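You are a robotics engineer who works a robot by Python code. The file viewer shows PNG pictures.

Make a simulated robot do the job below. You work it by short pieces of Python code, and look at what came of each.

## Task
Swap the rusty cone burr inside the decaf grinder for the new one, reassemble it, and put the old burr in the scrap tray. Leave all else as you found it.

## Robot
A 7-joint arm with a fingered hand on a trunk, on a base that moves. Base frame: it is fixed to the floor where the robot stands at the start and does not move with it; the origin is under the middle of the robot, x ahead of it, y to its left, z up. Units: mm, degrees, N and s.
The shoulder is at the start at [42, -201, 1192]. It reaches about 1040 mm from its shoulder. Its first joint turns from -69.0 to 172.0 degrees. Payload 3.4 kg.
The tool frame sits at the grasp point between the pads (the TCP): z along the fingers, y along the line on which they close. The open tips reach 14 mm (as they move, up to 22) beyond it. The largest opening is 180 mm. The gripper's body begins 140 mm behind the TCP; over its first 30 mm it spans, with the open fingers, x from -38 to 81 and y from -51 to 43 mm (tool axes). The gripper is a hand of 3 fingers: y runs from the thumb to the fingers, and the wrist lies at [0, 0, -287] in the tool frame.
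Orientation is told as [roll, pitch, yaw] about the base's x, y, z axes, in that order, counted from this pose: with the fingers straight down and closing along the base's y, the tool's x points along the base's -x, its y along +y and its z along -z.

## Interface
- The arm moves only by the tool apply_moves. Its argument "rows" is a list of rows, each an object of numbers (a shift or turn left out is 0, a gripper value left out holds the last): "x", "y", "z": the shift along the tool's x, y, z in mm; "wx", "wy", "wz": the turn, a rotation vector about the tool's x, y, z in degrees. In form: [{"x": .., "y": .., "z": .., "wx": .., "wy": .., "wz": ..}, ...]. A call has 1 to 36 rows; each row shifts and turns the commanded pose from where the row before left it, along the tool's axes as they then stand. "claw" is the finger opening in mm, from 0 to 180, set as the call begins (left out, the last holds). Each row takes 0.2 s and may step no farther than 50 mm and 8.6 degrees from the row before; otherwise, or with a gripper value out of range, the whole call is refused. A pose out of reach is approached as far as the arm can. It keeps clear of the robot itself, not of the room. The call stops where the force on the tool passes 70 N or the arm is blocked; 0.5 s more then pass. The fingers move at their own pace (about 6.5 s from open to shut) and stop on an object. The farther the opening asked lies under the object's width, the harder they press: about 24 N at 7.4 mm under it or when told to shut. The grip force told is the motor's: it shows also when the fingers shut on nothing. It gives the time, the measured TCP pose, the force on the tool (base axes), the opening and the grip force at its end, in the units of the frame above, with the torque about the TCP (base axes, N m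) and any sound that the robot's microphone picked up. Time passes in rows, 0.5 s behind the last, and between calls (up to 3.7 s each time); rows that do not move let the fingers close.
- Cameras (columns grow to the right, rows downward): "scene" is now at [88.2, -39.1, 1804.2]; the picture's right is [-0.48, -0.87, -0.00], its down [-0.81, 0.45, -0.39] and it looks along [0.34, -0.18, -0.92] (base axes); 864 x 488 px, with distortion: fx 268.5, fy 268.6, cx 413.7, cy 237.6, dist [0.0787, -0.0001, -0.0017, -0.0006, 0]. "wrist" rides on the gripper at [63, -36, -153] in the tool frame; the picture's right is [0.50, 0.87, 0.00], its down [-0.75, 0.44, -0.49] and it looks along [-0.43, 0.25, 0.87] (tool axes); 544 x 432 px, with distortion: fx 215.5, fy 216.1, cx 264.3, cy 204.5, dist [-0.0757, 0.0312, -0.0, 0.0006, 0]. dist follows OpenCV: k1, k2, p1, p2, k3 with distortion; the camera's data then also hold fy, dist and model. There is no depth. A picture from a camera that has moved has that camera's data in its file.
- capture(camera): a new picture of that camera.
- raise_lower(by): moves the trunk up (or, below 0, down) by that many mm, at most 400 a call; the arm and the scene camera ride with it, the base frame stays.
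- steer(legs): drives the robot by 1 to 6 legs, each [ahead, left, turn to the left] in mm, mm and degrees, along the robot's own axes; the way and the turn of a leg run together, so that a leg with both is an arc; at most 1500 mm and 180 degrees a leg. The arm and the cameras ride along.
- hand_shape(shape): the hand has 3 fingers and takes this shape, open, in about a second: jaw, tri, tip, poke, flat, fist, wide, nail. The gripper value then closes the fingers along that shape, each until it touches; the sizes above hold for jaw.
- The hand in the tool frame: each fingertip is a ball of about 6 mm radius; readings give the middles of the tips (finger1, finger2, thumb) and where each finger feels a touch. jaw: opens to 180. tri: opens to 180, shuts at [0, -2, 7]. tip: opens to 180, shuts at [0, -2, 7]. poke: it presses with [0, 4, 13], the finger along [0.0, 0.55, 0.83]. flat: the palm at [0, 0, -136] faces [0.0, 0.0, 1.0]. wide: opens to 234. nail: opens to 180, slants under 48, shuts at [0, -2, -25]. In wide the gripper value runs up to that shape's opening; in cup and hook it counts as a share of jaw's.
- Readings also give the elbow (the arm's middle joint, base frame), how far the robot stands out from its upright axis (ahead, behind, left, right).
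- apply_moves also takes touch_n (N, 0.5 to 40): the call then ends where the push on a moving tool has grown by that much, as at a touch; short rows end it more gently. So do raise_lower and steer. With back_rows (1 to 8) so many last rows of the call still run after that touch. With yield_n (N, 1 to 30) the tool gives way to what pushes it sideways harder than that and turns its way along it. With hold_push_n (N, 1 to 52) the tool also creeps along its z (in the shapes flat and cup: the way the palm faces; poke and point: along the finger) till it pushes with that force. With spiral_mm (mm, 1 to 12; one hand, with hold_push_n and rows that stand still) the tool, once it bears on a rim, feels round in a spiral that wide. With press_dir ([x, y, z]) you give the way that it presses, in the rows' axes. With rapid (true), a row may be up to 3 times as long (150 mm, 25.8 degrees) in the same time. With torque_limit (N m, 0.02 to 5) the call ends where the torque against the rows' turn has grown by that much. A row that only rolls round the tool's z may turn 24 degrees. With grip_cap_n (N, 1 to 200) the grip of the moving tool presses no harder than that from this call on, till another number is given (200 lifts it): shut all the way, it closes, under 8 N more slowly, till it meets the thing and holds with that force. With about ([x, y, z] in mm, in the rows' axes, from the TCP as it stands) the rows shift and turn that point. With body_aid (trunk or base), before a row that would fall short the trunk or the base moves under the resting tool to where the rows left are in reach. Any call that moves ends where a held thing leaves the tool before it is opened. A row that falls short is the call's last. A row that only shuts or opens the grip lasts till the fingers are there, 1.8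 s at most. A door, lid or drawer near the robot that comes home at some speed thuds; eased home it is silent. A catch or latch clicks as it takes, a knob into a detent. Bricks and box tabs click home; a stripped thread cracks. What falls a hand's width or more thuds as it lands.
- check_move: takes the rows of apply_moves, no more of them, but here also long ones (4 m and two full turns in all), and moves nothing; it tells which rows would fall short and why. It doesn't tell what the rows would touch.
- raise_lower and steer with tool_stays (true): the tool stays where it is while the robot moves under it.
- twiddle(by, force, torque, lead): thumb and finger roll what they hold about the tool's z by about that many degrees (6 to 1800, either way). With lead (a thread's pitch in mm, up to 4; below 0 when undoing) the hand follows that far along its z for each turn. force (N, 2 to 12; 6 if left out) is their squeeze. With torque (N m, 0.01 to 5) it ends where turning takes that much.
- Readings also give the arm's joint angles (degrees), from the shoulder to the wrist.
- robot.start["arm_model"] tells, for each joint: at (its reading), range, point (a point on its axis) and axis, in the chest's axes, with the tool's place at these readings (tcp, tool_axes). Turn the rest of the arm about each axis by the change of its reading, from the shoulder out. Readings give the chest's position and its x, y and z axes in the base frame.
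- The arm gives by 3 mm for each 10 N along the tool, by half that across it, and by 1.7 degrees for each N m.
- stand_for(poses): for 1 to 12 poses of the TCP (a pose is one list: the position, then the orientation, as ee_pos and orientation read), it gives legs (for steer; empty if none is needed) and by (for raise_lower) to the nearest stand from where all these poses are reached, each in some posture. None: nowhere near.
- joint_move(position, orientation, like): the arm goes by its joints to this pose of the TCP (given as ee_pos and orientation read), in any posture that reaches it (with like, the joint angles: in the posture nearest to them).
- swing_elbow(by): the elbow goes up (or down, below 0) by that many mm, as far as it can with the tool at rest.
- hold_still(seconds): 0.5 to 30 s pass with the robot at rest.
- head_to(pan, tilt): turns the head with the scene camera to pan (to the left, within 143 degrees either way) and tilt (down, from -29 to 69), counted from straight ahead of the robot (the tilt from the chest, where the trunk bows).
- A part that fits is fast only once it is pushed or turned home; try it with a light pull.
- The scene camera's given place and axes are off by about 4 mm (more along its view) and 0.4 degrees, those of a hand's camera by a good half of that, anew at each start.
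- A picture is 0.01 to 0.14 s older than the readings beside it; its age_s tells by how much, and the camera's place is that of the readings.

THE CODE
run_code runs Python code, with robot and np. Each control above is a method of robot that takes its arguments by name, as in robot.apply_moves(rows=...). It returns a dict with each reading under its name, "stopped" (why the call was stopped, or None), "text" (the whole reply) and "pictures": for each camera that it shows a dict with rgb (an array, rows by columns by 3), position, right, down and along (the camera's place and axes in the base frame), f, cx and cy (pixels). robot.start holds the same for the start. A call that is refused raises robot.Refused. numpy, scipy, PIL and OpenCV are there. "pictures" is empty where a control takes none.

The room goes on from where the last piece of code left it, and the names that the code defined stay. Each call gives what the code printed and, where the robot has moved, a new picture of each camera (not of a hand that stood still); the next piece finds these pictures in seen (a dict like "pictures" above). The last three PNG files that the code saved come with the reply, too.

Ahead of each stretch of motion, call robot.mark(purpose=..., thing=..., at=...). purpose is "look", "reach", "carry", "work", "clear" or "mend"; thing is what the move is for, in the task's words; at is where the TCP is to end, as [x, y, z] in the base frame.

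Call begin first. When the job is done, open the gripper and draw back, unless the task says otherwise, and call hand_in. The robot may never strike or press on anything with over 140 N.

Request:
begin()

```text
The code runs in /workdir/runs/start0.
time_s: 0.0
ee_pos: [324.4, -411.4, 1120.9]
orientation: [0.1, 0.1, 0.0]
wrist_force: [0.6, -0.4, 0.7]
moment: [0.04, 0.0, -0.03]
gripper_width: 180.1
gripper_force: 0.1
shape: jaw
fingertips: [[82.5, 47.9, 7.1], [-82.5, 47.8, 6.8], [0.1, -95.6, 6.9]]
joint angles: [27.2, 102.1, 3.7, 113.2, -68.2, 109.8, 114.9]
elbow: [40.4, -579.3, 1280.0]
trunk travel left (down, up): [-300.0, 243.0]
robot x, y, heading: [-1.2, 1.3, -0.1]
stands out: [417.0, 256.0, 236.0, 661.0]
chest position: [24.2, -7.0, 1193.4]
chest axes: [[0.9973, 0.0004, -0.0739], [0.0, 1.0, 0.006], [0.0739, -0.0059, 0.9972]]
head pan, tilt: [-29.0, 67.1]
at 0 s; pictures: scene, wrist
```

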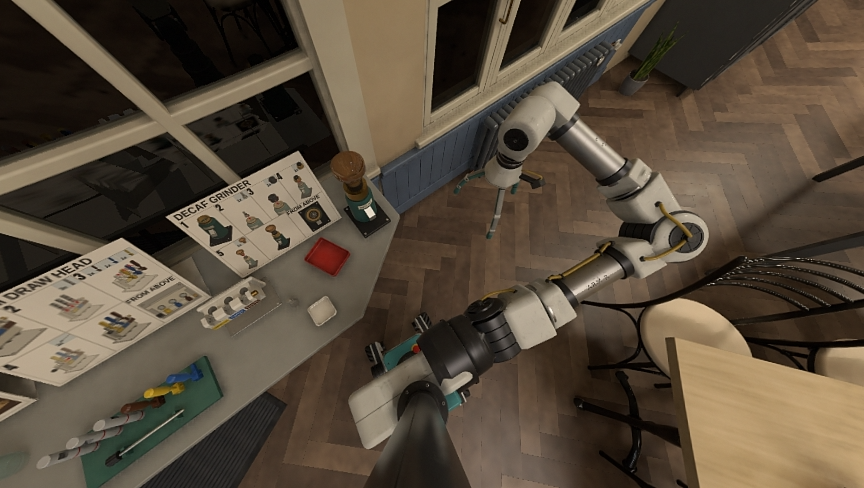

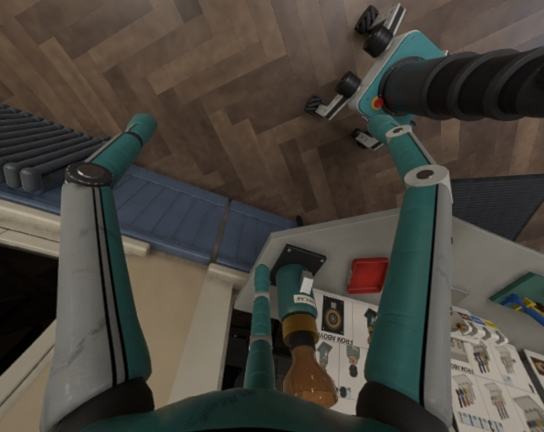

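```python
from PIL import Image
import cv2, json
s=robot.start
print(s.keys())
print({k:v for k,v in s.items() if k not in('pictures','text')})
p=s['pictures']['scene']
print({k:v for k,v in p.items() if k!='rgb'})
def crop(p,box,scale,name):
    im=Image.fromarray(p['rgb'] if isinstance(p,dict) else p).crop(box)
    im=im.resize((int(im.width*scale),int(im.height*scale)),Image.LANCZOS); im.save(name)
crop(p,(150,130,410,350),5,'a.png')
```

```text
dict_keys(['stopped', 'text', 'time_s', 'ee_pos', 'orientation', 'wrist_force', 'moment', 'gripper_width', 'gripper_force', 'shape', 'fingertips', 'joint angles', 'elbow', 'trunk travel left (down, up)', 'robot x, y, heading', 'stands out', 'chest position', 'chest axes', 'head pan, tilt', 'pictures', 'arm_model'])
{'stopped': None, 'time_s': 0.0, 'ee_pos': [324.4, -411.4, 1120.9], 'orientation': [0.1, 0.1, 0.0], 'wrist_force': [0.6, -0.4, 0.7], 'moment': [0.04, 0.0, -0.03], 'gripper_width': 180.1, 'gripper_force': 0.1, 'shape': 'jaw', 'fingertips': [[82.5, 47.9, 7.1], [-82.5, 47.8, 6.8], [0.1, -95.6, 6.9]], 'joint angles': [27.2, 102.1, 3.7, 113.2, -68.2, 109.8, 114.9], 'elbow': [40.4, -579.3, 1280.0], 'trunk travel left (down, up)': [-300.0, 243.0], 'robot x, y, heading': [-1.2, 1.3, -0.1], 'stands out': [417.0, 256.0, 236.0, 661.0], 'chest position': [24.2, -7.0, 1193.4], 'chest axes': [[0.9973, 0.0004, -0.0739], [0.0, 1.0, 0.006], [0.0739, -0.0059, 0.9972]], 'head pan, tilt': [-29.0, 67.1], 'arm_model': {'at': [27.19, 102.1, 3.74, 113.22, -68.16, 109.79, 114.88], 'range': [[-66.0, 170.0], [-23.0, 147.0], [-147.0, 147.0], [2.0, 144.0], [-164.0, 164.0], [-115.0, 115.0], [-172.0, 172.0]], 'point': [[18.0, -118.9, 1.2], [18.0, -193.9, 1.6], [6.8, -306.6, 23.8], [8.3, -569.1, 92.1], [110.3, -552.3, 149.3], [282.0, -395.4, 242.4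], [286.1, -396.0, 187.6]], 'axis': [[-0.0004, -1.0, 0.0059], [-0.8888, -0.0023, -0.4584], [-0.0965, -0.9766, 0.1922], [-0.5051, 0.2144, 0.836], [0.8262, 0.4001, 0.3965], [-0.4195, 0.9068, -0.041], [0.074, -0.0108, -0.9972]], 'slides': [False, False, False, False, False, False, False], 'tcp': [303.3, -398.6, -44.0], 'tool_axes': [[-0.9973, -0.0007, -0.074], [0.0001, 0.9999, -0.0109], [0.074, -0.0108, -0.9972]]}}
{'position': array([  88.2,  -39.1, 1804.2]), 'right': array([-0.4842, -0.8749, -0.0044]), 'down': array([-0.8066,  0.4484, -0.3851]), 'along': array([ 0.3389, -0.1829, -0.9229]), 'f': 268.5, 'cx': 413.7, 'cy': 237.6, 'fy': 268.6, 'dist': array([ 0.0787, -0.0001, -0.0017, -0.0006,  0.    ]), 'model': 'radial', 'age_s': 0.032}
at 0 s; pictures: a.png
```

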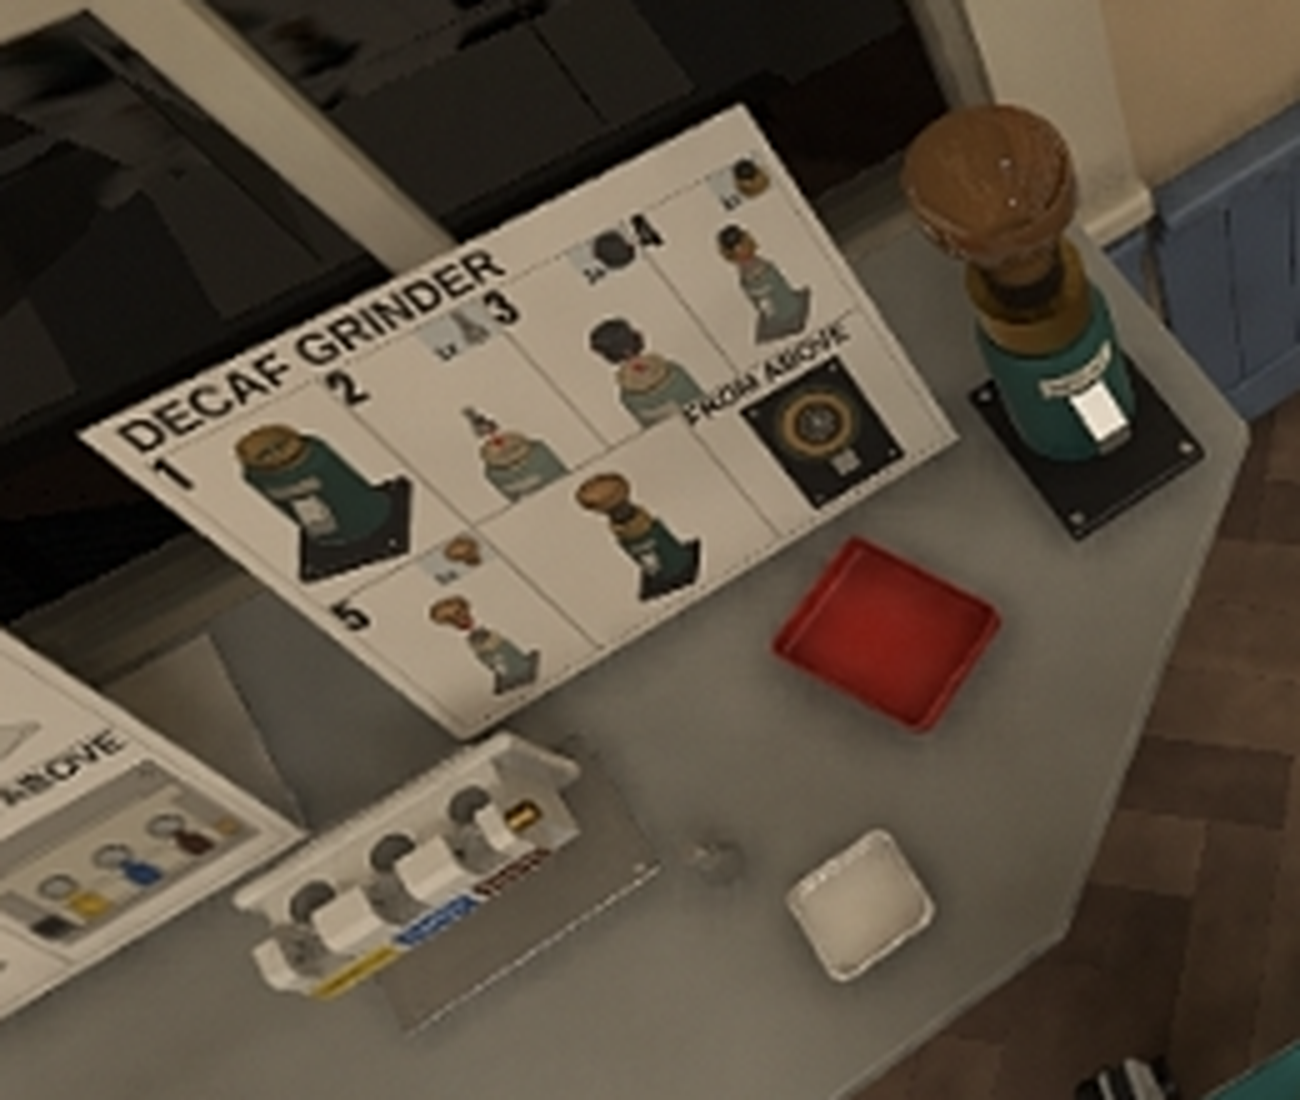

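```python
def ray(p,u,v):
    K=np.array([[p['f'],0,p['cx']],[0,p.get('fy',p['f']),p['cy']],[0,0,1]])
    n=cv2.undistortPointsIter(np.array([[[u,v]]],float),K,np.array(p['dist'],float),None,None,(3,100,1e-9))[0,0]
    d=n[0]*np.array(p['right'])+n[1]*np.array(p['down'])+np.array(p['along'])
    return np.array(p['position'],float),d/np.linalg.norm(d)
def onz(p,u,v,z):
    o,d=ray(p,u,v); return o+d*(z-o[2])/d[2]
def proj(p,X):
    X=np.atleast_2d(np.array(X,float))-p['position']
    C=np.stack([X@p['right'],X@p['down'],X@p['along']],1)
    K=np.array([[p['f'],0,p['cx']],[0,p.get('fy',p['f']),p['cy']],[0,0,1]])
    return cv2.projectPoints(C,np.zeros(3),np.zeros(3),K,np.array(p['dist'],float))[0][:,0]
def tri(obs):
    A=np.zeros((3,3));b=np.zeros(3);rs=[ray(*o) for o in obs]
    for o,d in rs:
        M=np.eye(3)-np.outer(d,d);A+=M;b+=M@o
    X=np.linalg.solve(A,b)
    return X.round(1),[round(float(np.linalg.norm(np.cross(X-o,d))),1) for o,d in rs]
S0=s['pictures']['scene'];W0=s['pictures']['wrist']
crop(W0,(230,220,430,420),6,'b.png')
crop(S0,(290,135,410,285),8,'a.png')
```

```text
at 0 s; pictures: b.png, a.png
```

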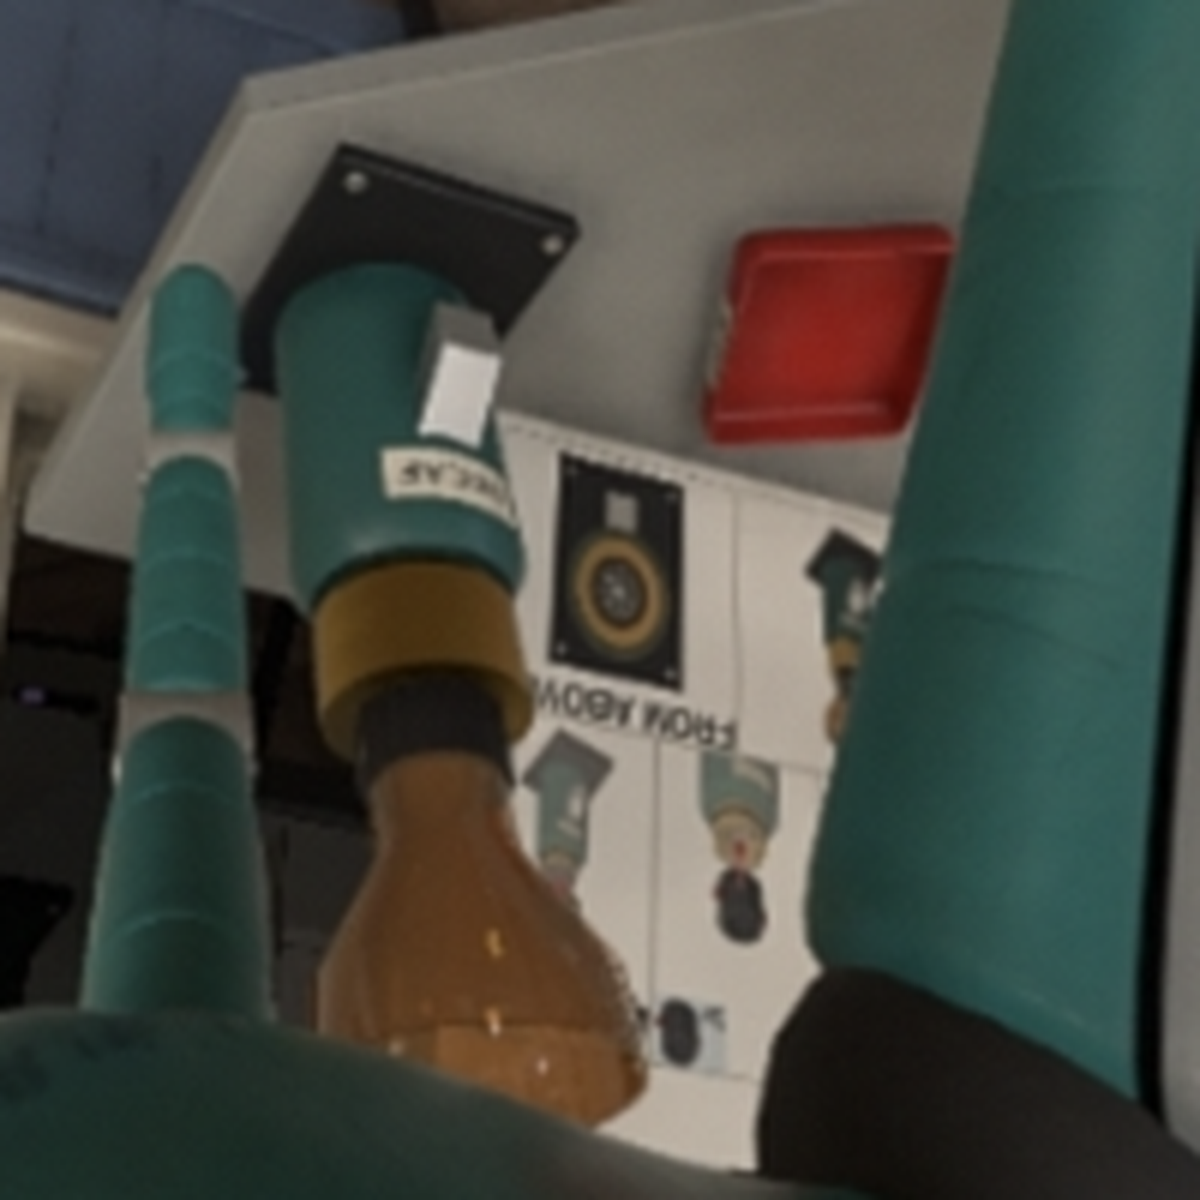

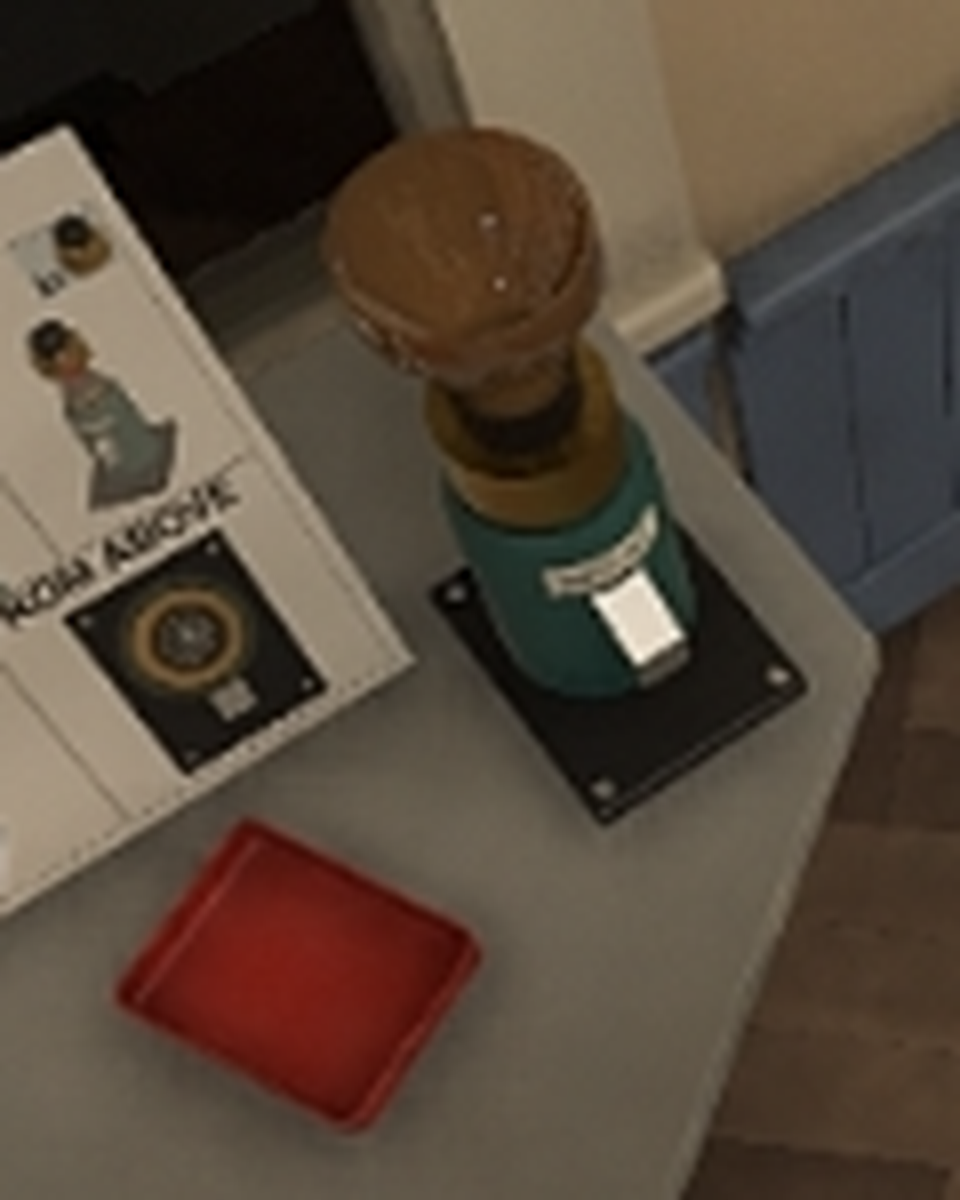

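```python
sa=lambda x,y:(S0,290+x/8-.5,135+y/8-.5)
wb=lambda x,y:(W0,230+x/6-.5,220+y/6-.5)
print('screw1',tri([sa(778,677),wb(355,181)]))
print('screw2',tri([sa(604,789),wb(552,243)]))
print('corner',tri([sa(875,655),wb(250,108)]))
print('card corner',tri([sa(416,660),wb(500,410)]))
print('tray',tri([sa(250,820),wb(710,440)]), tri([sa(480,950),wb(742,240)]))
print('spout',tri([sa(686,635),wb(445,343)]),tri([sa(640,575),wb(420,432)]))
print('hopper top',tri([sa(458,238),wb(490,1090)]))
```

```text
screw1 (array([ 586.1, -180.8,  798.5]), [0.8, 0.8])
screw2 (array([570.7, -74.4, 800.5]), [0.3, 0.3])
corner (array([ 587.1, -236.5,  773.8]), [3.0, 3.0])
card corner (array([685.4, -20.4, 798.1]), [0.2, 0.2])
tray (array([637.1,  86. , 809.8]), [1.6, 1.6]) (array([525.6,  15.7, 792.9]), [1.1, 1.1])
spout (array([ 588.7, -141. ,  878.6]), [1.2, 1.2]) (array([ 619.5, -134.6,  899.5]), [3.5, 3.5])
hopper top (array([ 661.3, -115.1, 1114.3]), [2.8, 2.8])
at 0 s; pictures: none, as the robot has not moved
```

```python
def topmap(p,z,xr,yr,res,name,grid=50):
    xs=np.arange(xr[1],xr[0],-res);ys=np.arange(yr[1],yr[0],-res)
    X,Y=np.meshgrid(xs,ys,indexing='ij')
    uv=proj(p,np.stack([X.ravel(),Y.ravel(),np.full(X.size,z)],1)).reshape(*X.shape,2).astype(np.float32)
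    im=cv2.remap(np.ascontiguousarray(p['rgb']),uv[...,0],uv[...,1],cv2.INTER_CUBIC)
    ov=im.copy()
    if grid:
      for x in range(int(np.ceil(xr[0]/grid))*grid,int(xr[1]),grid):
        r=int((xr[1]-x)/res);cv2.line(ov,(0,r),(im.shape[1],r),(0,255,255),1);cv2.putText(im,str(x),(2,r-2),0,.4,(255,255,0));cv2.putText(ov,str(x),(2,r-2),0,.4,(255,255,0))
      for y in range(int(np.ceil(yr[0]/grid))*grid,int(yr[1]),grid):
        c=int((yr[1]-y)/res);cv2.line(ov,(c,0),(c,im.shape[0]),(0,255,255),1);cv2.putText(im,str(y),(c+2,12),0,.4,(255,255,0));cv2.putText(ov,str(y),(c+2,12),0,.4,(255,255,0))
    im=cv2.addWeighted(im,.75,ov,.25,0)
    Image.fromarray(im).save(name);return im
def avgcap(cam,n=8):
    ps=[robot.capture(camera=cam)['pictures'][cam] for _ in range(n)]
    p=dict(ps[-1]);p['rgb']=np.mean([q['rgb'].astype(float) for q in ps],0).round().astype(np.uint8);return p
S0=avgcap('scene')
topmap(S0,785,(200,1000),(-400,700),0.9,'a.png')
topmap(S0,0,(-900,1400),(-1600,1000),2.5,'b.png',200)
crop(S0,(270,270,350,340),12,'c.png')
```

```text
at 0 s; pictures: a.png, b.png, c.png
```

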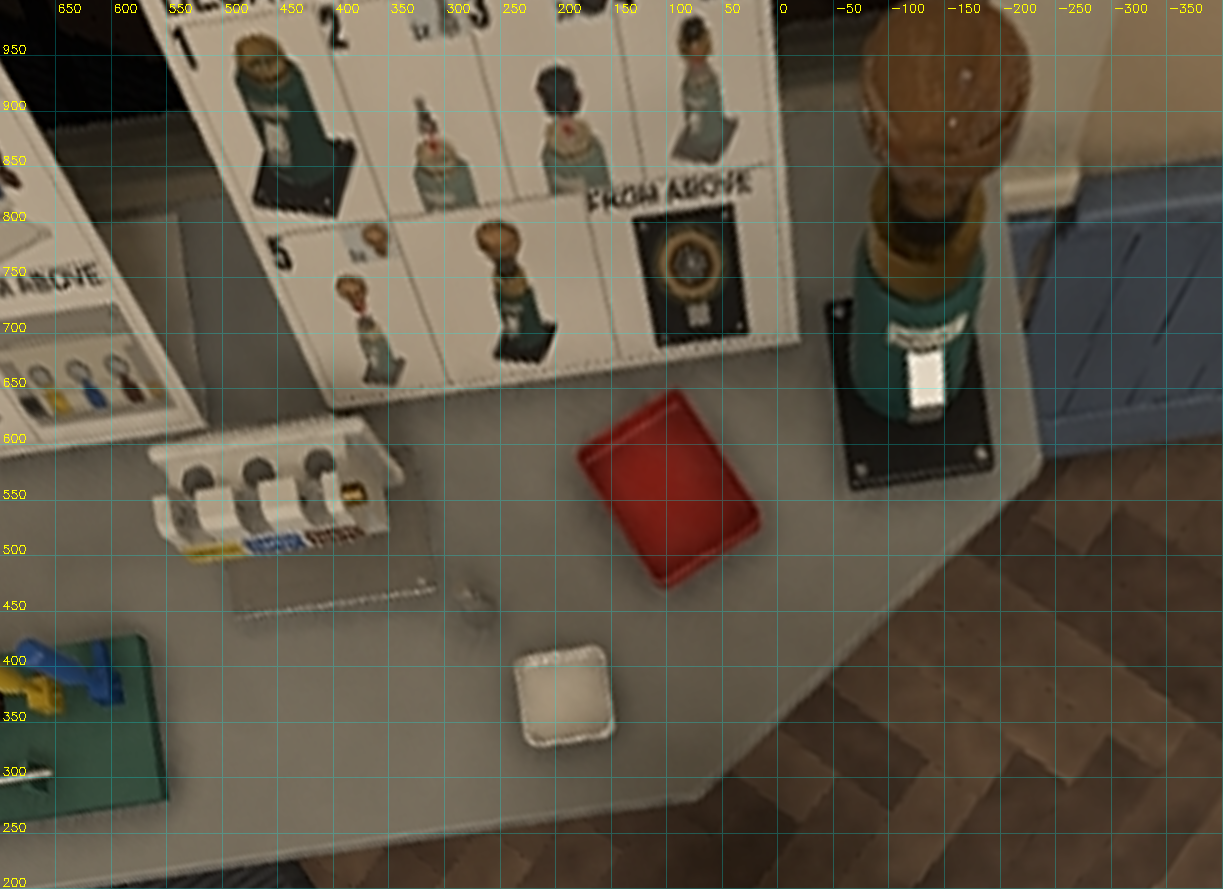

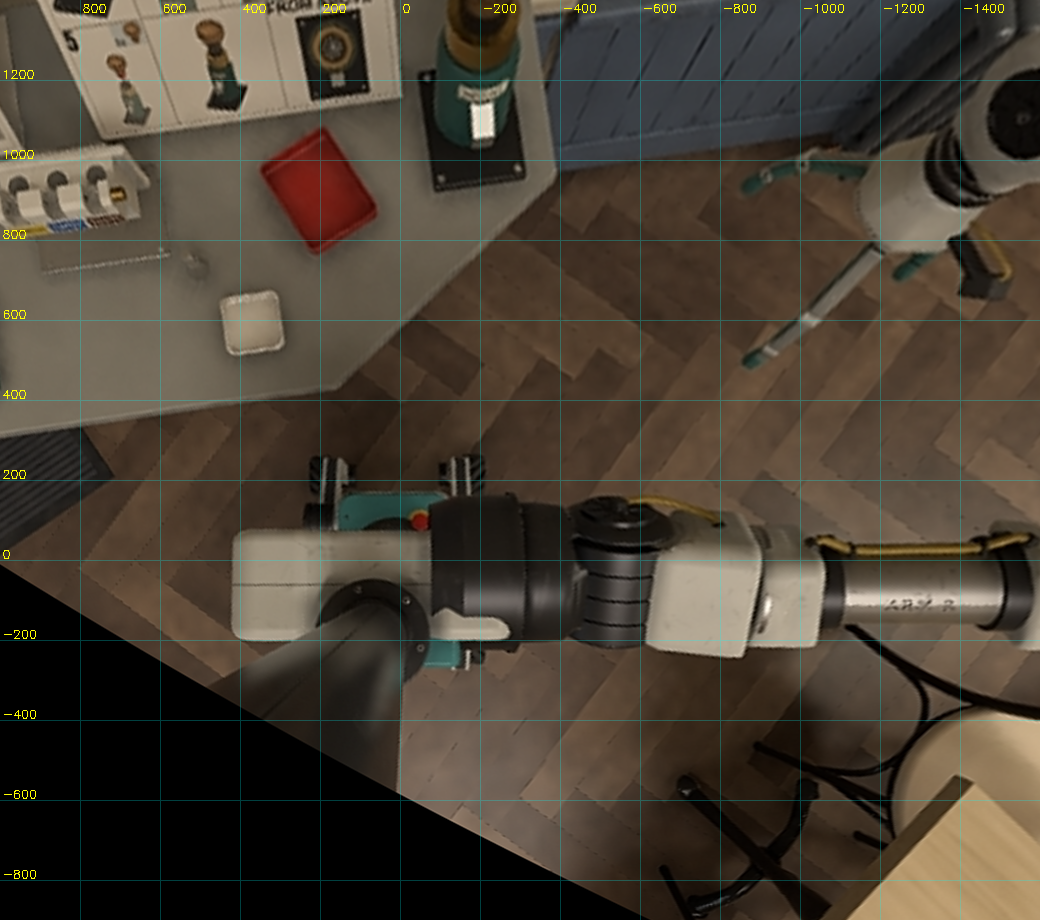

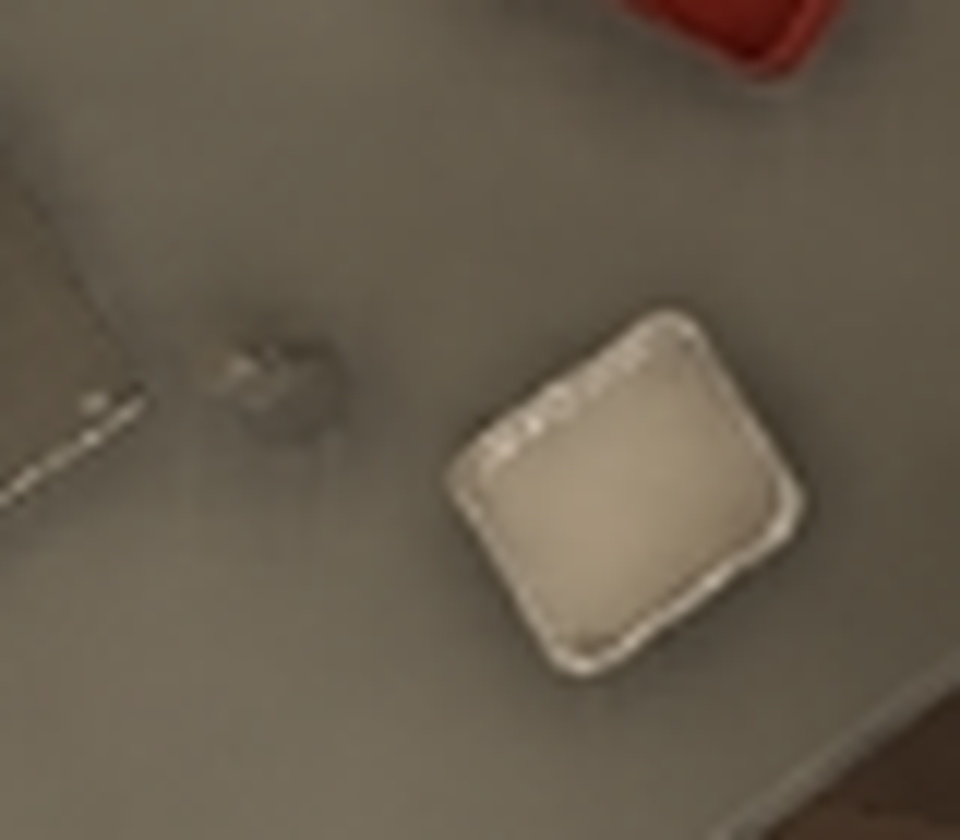

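```python
W0=avgcap('wrist')
def ovl(p,box,scale,name,circles=(),pts=(),gamma=1.0):
    rgb=p['rgb']
    if gamma!=1: rgb=(255*(rgb/255.)**gamma).astype(np.uint8)
    im=Image.fromarray(rgb).crop(box)
    im=np.array(im.resize((int(im.width*scale),int(im.height*scale)),Image.BICUBIC))
    T=lambda uv:((uv+.5-np.array(box[:2]))*scale)
    cols=[(0,255,255),(255,0,255),(0,255,0),(255,255,0),(255,80,80),(80,120,255)]
    for i,(x,y,z,r) in enumerate(circles):
        a=np.linspace(0,2*np.pi,49)
        uv=T(proj(p,np.stack([x+r*np.cos(a),y+r*np.sin(a),z+0*a],1)))
        for q in uv: cv2.circle(im,tuple(int(v) for v in q),1,cols[i%6],-1)
    for i,X in enumerate(pts):
        q=T(proj(p,X))[0];cv2.drawMarker(im,tuple(int(v) for v in q),cols[i%6],0,12,1)
    Image.fromarray(im).save(name)
gx,gy=661,-114
C=[(gx,gy,1110,50),(gx,gy,1088,50),(gx,gy,1015,24),(gx,gy,985,38),(gx,gy,950,38),(gx,gy,795,48)]
ovl(S0,(315,140,400,245),11,'a.png',C,gamma=.7)
ovl(W0,(255,235,355,420),6.5,'b.png',C,gamma=.7)
```

```text
at 0 s; pictures: a.png, b.png
```

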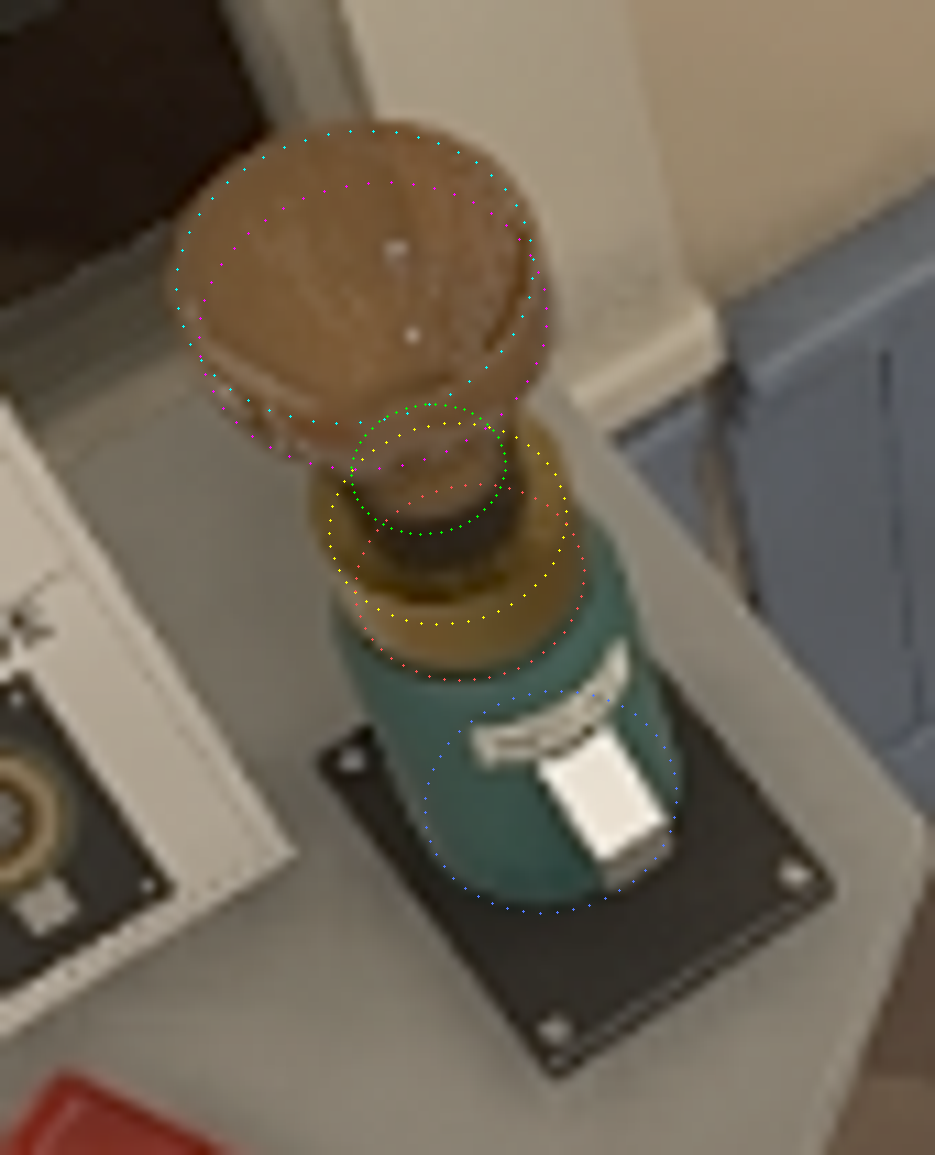

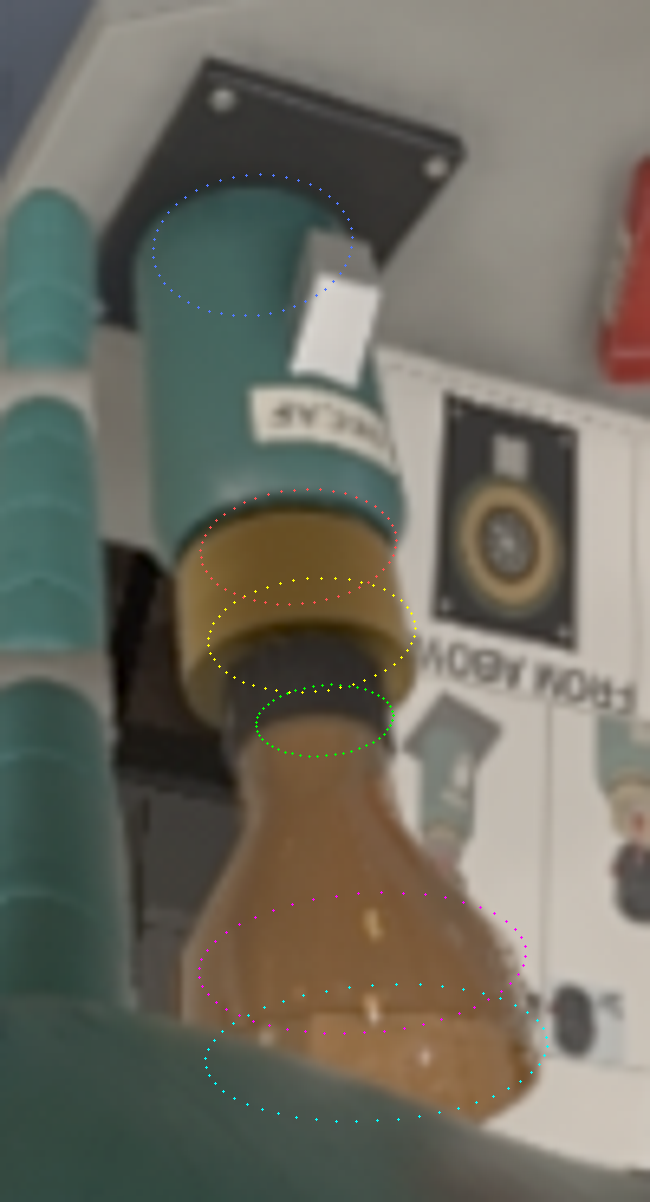

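```python
from scipy.optimize import least_squares
def P(p,box,sc,l): return [(p,box[0]+x/sc-.5,box[1]+y/sc-.5) for x,y in l]
def fitrings(rings,x0,y0,init,fixz={},fixr={}):
    # rings: list of lists of obs ; init: list (z,r)
    R=[[ray(*o) for o in r] for r in rings]
    a=np.linspace(0,2*np.pi,720,endpoint=False)
    def f(v):
        out=[]
        for i,rr in enumerate(R):
            z,r=v[2+2*i],v[3+2*i]
            for o,d in rr:
                X=o+d*(z-o[2])/d[2];e=X[:2]-v[:2];n=np.linalg.norm(e)
                t=np.array([-e[1],e[0],0])/n; m=np.cross(t,d);m/=np.linalg.norm(m)
                out.append((n-r)*abs(m[:2]@e/n))
            out.append((z-init[i][0])*(10 if i in fixz else .003));out.append((r-init[i][1])*(10 if i in fixr else .003))
        return out
    r=least_squares(f,np.r_[x0,y0,np.ravel(init)])
    print('xy',r.x[:2].round(1),'z,r',r.x[2:].reshape(-1,2).round(1).tolist(),'rms',np.sqrt(np.mean(r.fun**2)).round(2))
    return [(r.x[0],r.x[1],z,rr) for z,rr in r.x[2:].reshape(-1,2)]
sb=lambda l:P(S0,(315,140),11,l); wb=lambda l:P(W0,(255,235),6.5,l)
rings0=[sb([(165,280),(200,190),(280,135),(370,120),(460,145),(520,200)])+wb([(250,1025),(310,1013),(400,1010),(480,1020),(530,1045),(540,1075),(500,1112)]),
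 sb([(345,610),(400,660),(460,670),(530,648),(580,590)])+wb([(177,565),(220,520),(290,505),(350,515),(392,548)]),
 sb([(310,520),(560,440),(430,618),(520,588)])+wb([(188,690),(220,635),(290,607),(360,617),(412,660)]),
 sb([(440,850),(490,892),(550,903),(683,780)])+wb([(140,235),(180,198),(250,187),(310,200)]),
 sb([(365,490),(430,520),(495,485)])+wb([(245,765),(265,728),(310,714),(365,730)])]
C=fitrings(rings0,665,-115,[(1110,52),(950,40),(985,40),(795,50),(1015,24)])
ovl(S0,(315,140,400,245),11,'a.png',C,gamma=.7)
ovl(W0,(255,235,355,420),6.5,'b.png',C,gamma=.7)
ovl(S0,(160,145,350,285),7.5,'c.png',gamma=.8)
```

```text
xy [ 665.3 -116. ] z,r [[1113.5, 49.4], [957.4, 42.5], [995.5, 42.3], [800.4, 50.7], [1024.6, 26.6]] rms 1.6
at 0 s; pictures: a.png, b.png, c.png
```

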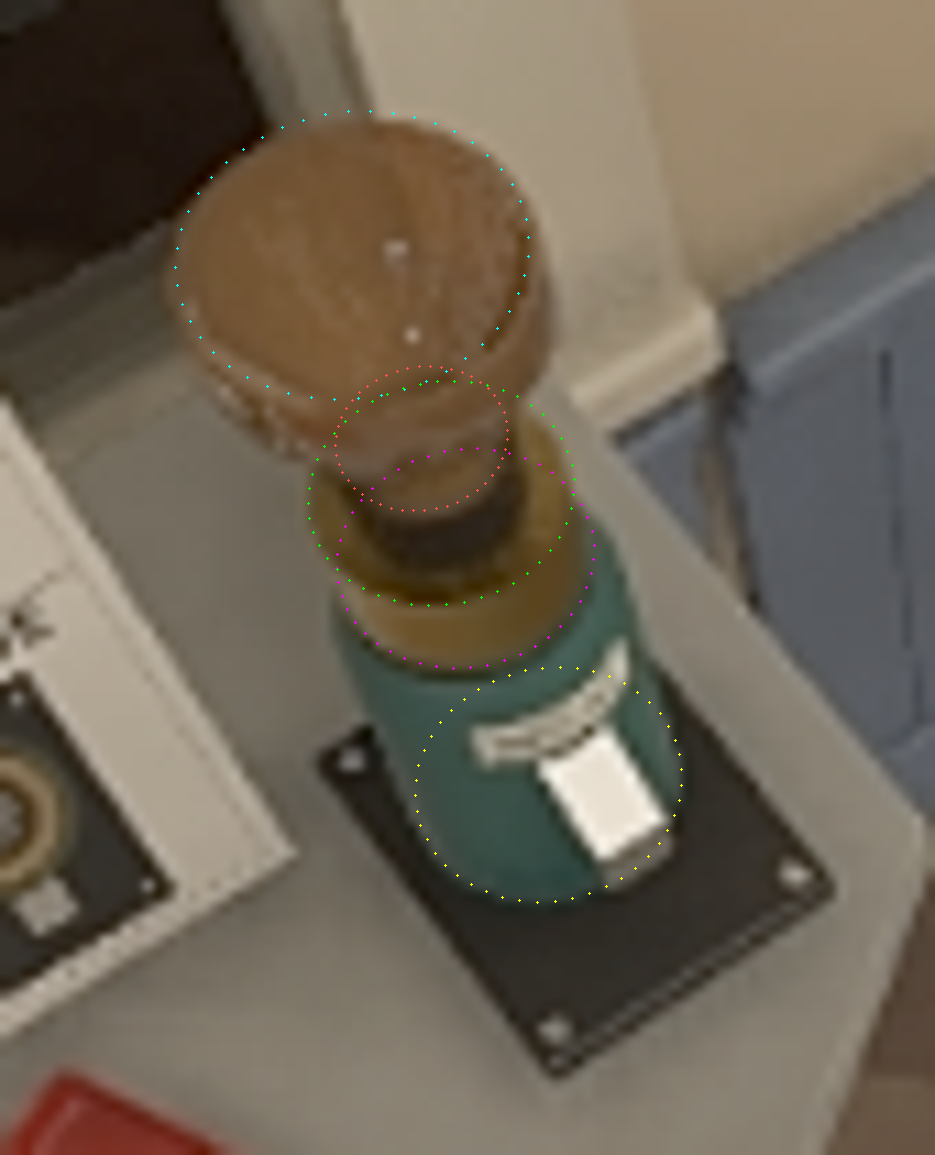

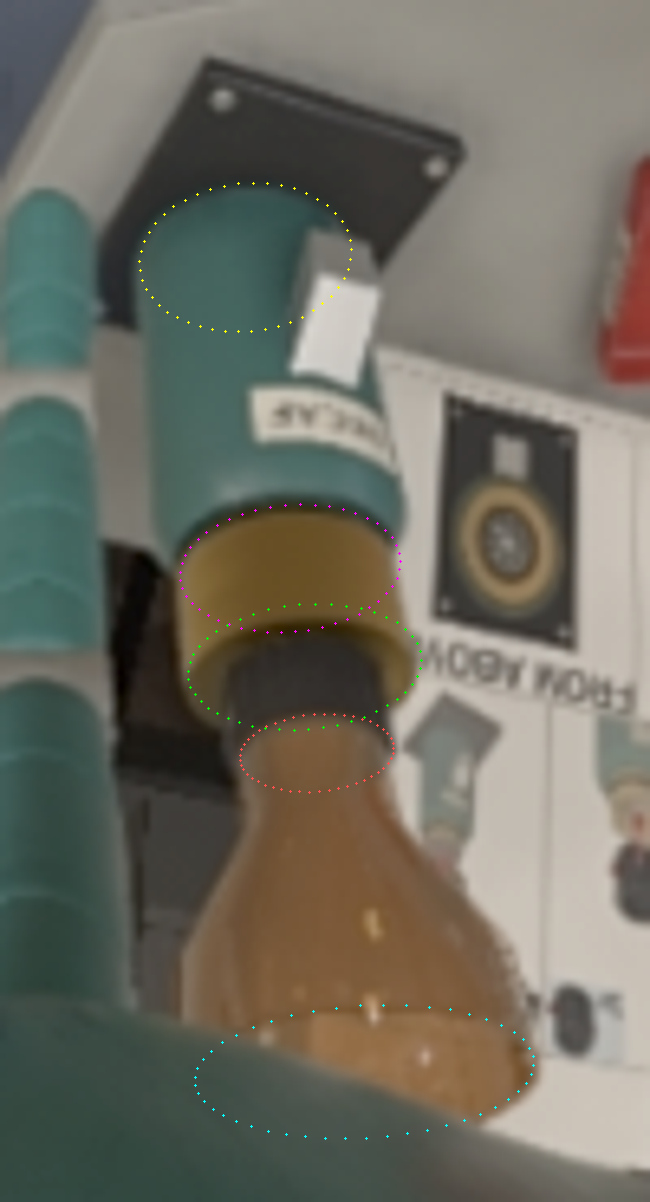

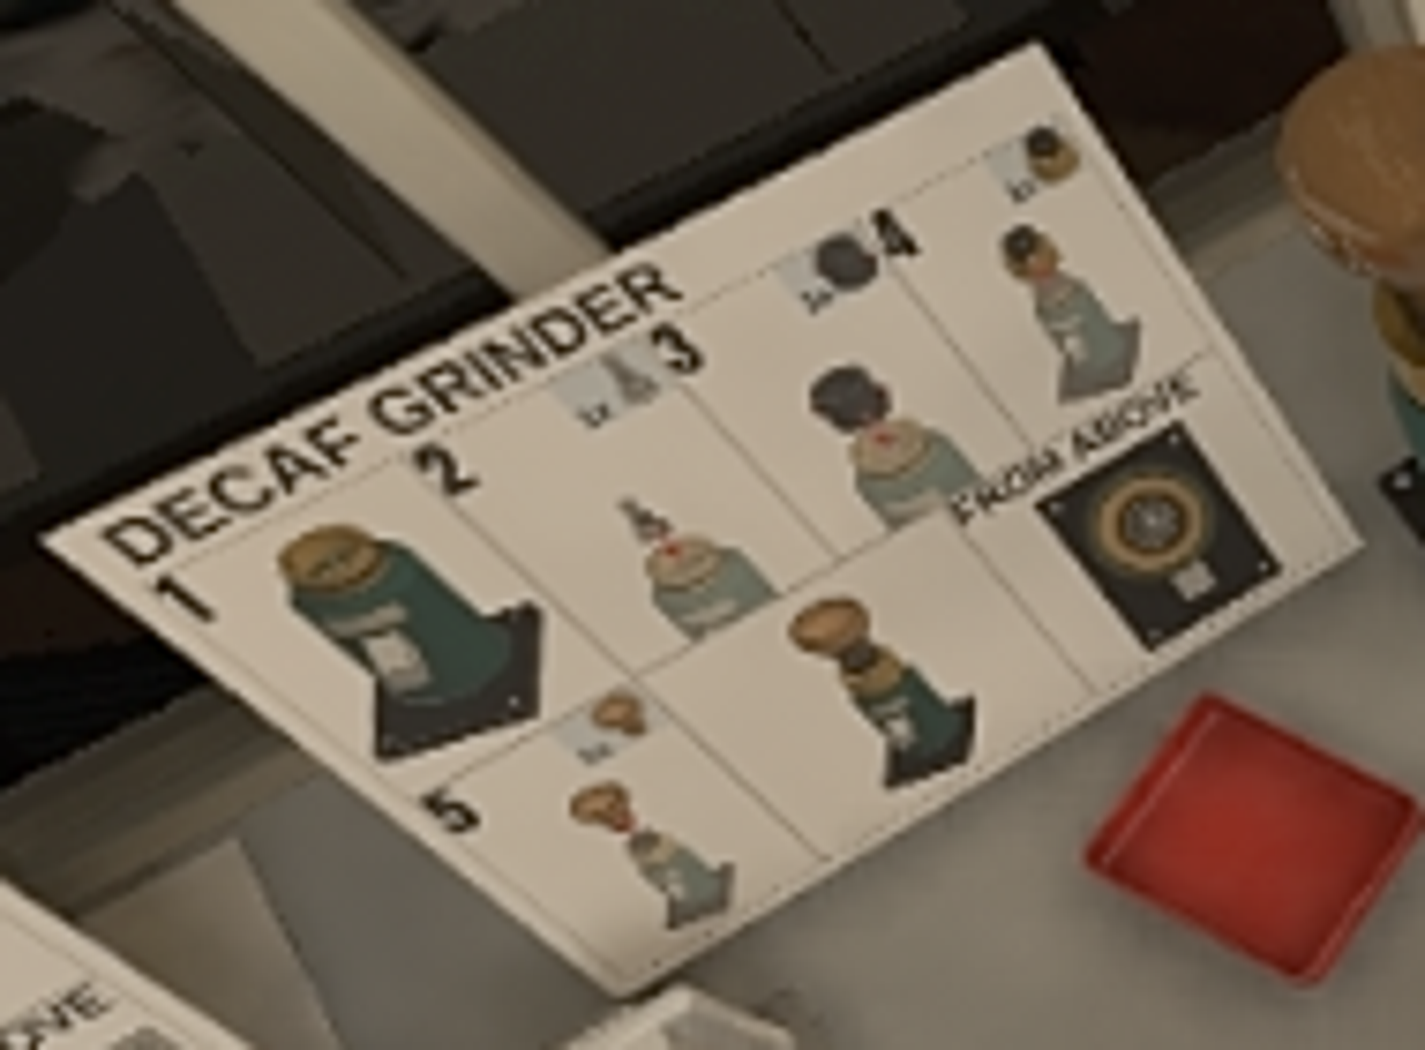

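```python
from scipy.spatial.transform import Rotation as Rot, Slerp
R0=np.diag([-1.,1,-1])
def Rm(o): return Rot.from_euler('xyz',o,degrees=True).as_matrix()@R0
last=dict(robot.start)
LOG=[]
def show(r,full=False):
    global last
    last=r;LOG.append({k:v for k,v in r.items() if k!='pictures'})
    skip=('chest','stands','head pan','robot x','trunk travel','shape') if not full else ()
    print('\n'.join(l for l in r['text'].split('\n') if not l.startswith(skip) or not skip));print('--')
    return r
def mkrows(wps,ori=None,step=40,rstep=7,blend=40,p0=None,o0=None,ease=True,oend=1.0,ostart=0.0):
    p0=np.array(last['ee_pos'] if p0 is None else p0,float);Ra=Rm(last['orientation'] if o0 is None else o0)
    Rb=Ra if ori is None else Rm(ori)
    pts=[p0]+[np.array(w,float) for w in wps]
    path=[pts[0]]
    for i in range(1,len(pts)-1):
        a,b,c=pts[i-1],pts[i],pts[i+1];la,lc=np.linalg.norm(a-b),np.linalg.norm(c-b)
        A=b+(a-b)/la*min(blend,la/2);Cc=b+(c-b)/lc*min(blend,lc/2)
        for t in np.linspace(0,1,12): path.append((1-t)**2*A+2*t*(1-t)*b+t*t*Cc)
    path.append(pts[-1]);path=np.array(path)
    d=np.r_[0,np.cumsum(np.linalg.norm(np.diff(path,axis=0),axis=1))];L=d[-1]
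    rv=Rot.from_matrix(Ra.T@Rb).as_rotvec();ang=np.degrees(np.linalg.norm(rv))/(oend-ostart)
    n=max(1,int(np.ceil(max(L/step,ang/rstep))))
    if ease and n>=2:
        w=np.r_[.35,.7,np.ones(n-2),.7,.35]
    else: w=np.ones(n)
    ts=np.cumsum(w)/w.sum()
    rows=[];pp=p0;Rp=Ra
    for t in ts:
        q=np.array([np.interp(t*L,d,path[:,k]) for k in range(3)]);Rq=Ra@Rot.from_rotvec(rv*np.clip((t-ostart)/(oend-ostart),0,1)).as_matrix()
        sft=Rp.T@(q-pp);wv=Rot.from_matrix(Rp.T@Rq).as_rotvec(degrees=True)
        rows.append(dict(zip(['x','y','z','wx','wy','wz'],[round(float(v),3) for v in np.r_[sft,wv]])));pp=q;Rp=Rq
    return rows
def go(wps,ori=None,step=40,rstep=7,blend=40,ease=True,oend=1.0,ostart=0.0,p0=None,o0=None,**kw):
    return show(robot.apply_moves(rows=mkrows(wps,ori,step,rstep,blend,p0,o0,ease,oend,ostart),**kw))
for yaw in (0,30,60,90):
    for w in ([[540,-200,1170],[665,-116,1170],[665,-116,1100],[665,-116,1170]],[[450,268,1100],[450,268,820]],[[665,-116,1100],[665,-116,970]],[[420,30,1100],[420,30,820]]):
        print(yaw,w[-1],robot.check_move(rows=mkrows(w,[0,0,yaw]))['text'])
```

```text
0 [665, -116, 1170] would fall short: row 11, 12, 13, 15, 16 (row 11: joint 2 at its end (1 is at the shoulder); short by 15.0 mm and 0.0 degrees; another posture of the arm reaches the last pose; with body_aid the robot looks for a place from which the rows are in reach)
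fingertips at the last pose, as now bent (base frame): [[581.0, -66.0, 1164.0], [747.0, -66.0, 1164.0], [664.0, -210.0, 1165.0]]
0 [450, 268, 820] would fall short: row 11, 12, 13, 14, 15, 16, 17, 18, 19, 24, 25 (row 11: joint 2 at its end (1 is at the shoulder); short by 16.0 mm and 0.0 degrees; another posture of the arm reaches the last pose; with body_aid the robot looks for a place from which the rows are in reach)
fingertips at the last pose, as now bent (base frame): [[365.0, 317.0, 814.0], [531.0, 317.0, 814.0], [449.0, 173.0, 814.0]]
0 [665, -116, 970] would fall short: row 12, 13 (row 12: joint 1, 2 at its end (1 is at the shoulder); short by 24.0 mm and 0.0 degrees; another posture of the arm reaches the last pose; with body_aid the robot looks for a place from which the rows are in reach)
fingertips at the last pose, as now bent (base frame): [[581.0, -66.0, 964.0], [747.0, -66.0, 965.0], [664.0, -210.0, 965.0]]
0 [420, 30, 820] would fall short: row 11, 12, 13, 17, 18, 19 (row 11: joint 2 at its end (1 is at the shoulder); short by 15.0 mm and 0.0 degrees; another posture of the arm reaches the last pose; with body_aid the robot looks for a place from which the rows are in reach)
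fingertips at the last pose, as now bent (base frame): [[337.0, 78.0, 813.0], [503.0, 79.0, 813.0], [420.0, -65.0, 814.0]]
30 [665, -116, 1170] would fall short: row 11, 12, 13, 15, 16 (row 11: joint 2 at its end (1 is at the shoulder); short by 15.0 mm and 1.0 degrees; another posture of the arm reaches the last pose; with body_aid the robot looks for a place from which the rows are in reach)
fingertips at the last pose, as now bent (base frame): [[569.0, -114.0, 1164.0], [712.0, -31.0, 1164.0], [713.0, -197.0, 1165.0]]
30 [450, 268, 820] would fall short: row 11, 12, 13, 14, 15, 16, 17, 18, 19, 24, 25 (row 11: joint 2 at its end (1 is at the shoulder); short by 17.0 mm and 1.0 degrees; another posture of the arm reaches the last pose; with body_aid the robot looks for a place from which the rows are in reach)
fingertips at the last pose, as now bent (base frame): [[353.0, 268.0, 814.0], [496.0, 352.0, 813.0], [497.0, 186.0, 814.0]]
30 [665, -116, 970] would fall short: row 12, 13 (row 12: joint 1, 2 at its end (1 is at the shoulder); short by 21.0 mm and 1.0 degrees; another posture of the arm reaches the last pose; with body_aid the robot looks for a place from which the rows are in reach)
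fingertips at the last pose, as now bent (base frame): [[569.0, -115.0, 965.0], [712.0, -31.0, 965.0], [713.0, -198.0, 965.0]]
30 [420, 30, 820] would fall short: row 11, 12, 13, 18, 19 (row 11: joint 2 at its end (1 is at the shoulder); short by 15.0 mm and 1.0 degrees; another posture of the arm reaches the last pose; with body_aid the robot looks for a place from which the rows are in reach)
fingertips at the last pose, as now bent (base frame): [[323.0, 30.0, 813.0], [467.0, 114.0, 813.0], [467.0, -52.0, 813.0]]
60 [665, -116, 1170] would fall short: row 11, 12, 13, 15, 16 (row 11: joint 2 at its end (1 is at the shoulder); short by 15.0 mm and 2.0 degrees; another posture of the arm reaches the last pose; with body_aid the robot looks for a place from which the rows are in reach)
fingertips at the last pose, as now bent (base frame): [[581.0, -162.0, 1164.0], [664.0, -19.0, 1164.0], [748.0, -162.0, 1164.0]]
60 [450, 268, 820] would fall short: row 11, 12, 13, 14, 15, 16, 17, 18, 19, 23, 24, 25 (row 11: joint 2 at its end (1 is at the shoulder); short by 17.0 mm and 1.0 degrees; another posture of the arm reaches the last pose; with body_aid the robot looks for a place from which the rows are in reach)
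fingertips at the last pose, as now bent (base frame): [[366.0, 220.0, 814.0], [449.0, 364.0, 813.0], [532.0, 220.0, 814.0]]
60 [665, -116, 970] would fall short: row 12, 13 (row 12: joint 1, 2 at its end (1 is at the shoulder); short by 24.0 mm and 2.0 degrees; another posture of the arm reaches the last pose; with body_aid the robot looks for a place from which the rows are in reach)
fingertips at the last pose, as now bent (base frame): [[582.0, -162.0, 965.0], [665.0, -19.0, 964.0], [748.0, -163.0, 965.0]]
60 [420, 30, 820] would fall short: row 11, 12, 13, 18, 19 (row 11: joint 2 at its end (1 is at the shoulder); short by 15.0 mm and 1.0 degrees; another posture of the arm reaches the last pose; with body_aid the robot looks for a place from which the rows are in reach)
fingertips at the last pose, as now bent (base frame): [[337.0, -17.0, 813.0], [420.0, 127.0, 813.0], [503.0, -17.0, 813.0]]
90 [665, -116, 1170] would fall short: row 11, 12, 13, 15, 16 (row 11: joint 2 at its end (1 is at the shoulder); short by 15.0 mm and 2.0 degrees; another posture of the arm reaches the last pose; with body_aid the robot looks for a place from which the rows are in reach)
fingertips at the last pose, as now bent (base frame): [[617.0, -197.0, 1164.0], [617.0, -31.0, 1164.0], [761.0, -114.0, 1164.0]]
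90 [450, 268, 820] would fall short: row 11, 12, 13, 14, 15, 16, 17, 18, 19, 24, 25 (row 11: joint 2 at its end (1 is at the shoulder); short by 17.0 mm and 2.0 degrees; another posture of the arm reaches the last pose; with body_aid the robot looks for a place from which the rows are in reach)
fingertips at the last pose, as now bent (base frame): [[402.0, 186.0, 814.0], [402.0, 352.0, 813.0], [546.0, 268.0, 814.0]]
90 [665, -116, 970] would fall short: row 12, 13 (row 12: joint 1, 2 at its end (1 is at the shoulder); short by 24.0 mm and 4.0 degrees; another posture of the arm reaches the last pose; with body_aid the robot looks for a place from which the rows are in reach)
fingertips at the last pose, as now bent (base frame): [[617.0, -198.0, 965.0], [617.0, -32.0, 964.0], [761.0, -115.0, 965.0]]
90 [420, 30, 820] would fall short: row 11, 12, 13, 18, 19 (row 11: joint 2 at its end (1 is at the shoulder); short by 15.0 mm and 2.0 degrees; another posture of the arm reaches the last pose; with body_aid the robot looks for a place from which the rows are in reach)
fingertips at the last pose, as now bent (base frame): [[371.0, -52.0, 814.0], [371.0, 114.0, 813.0], [515.0, 31.0, 814.0]]
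at 0 s; pictures: scene, wrist
```

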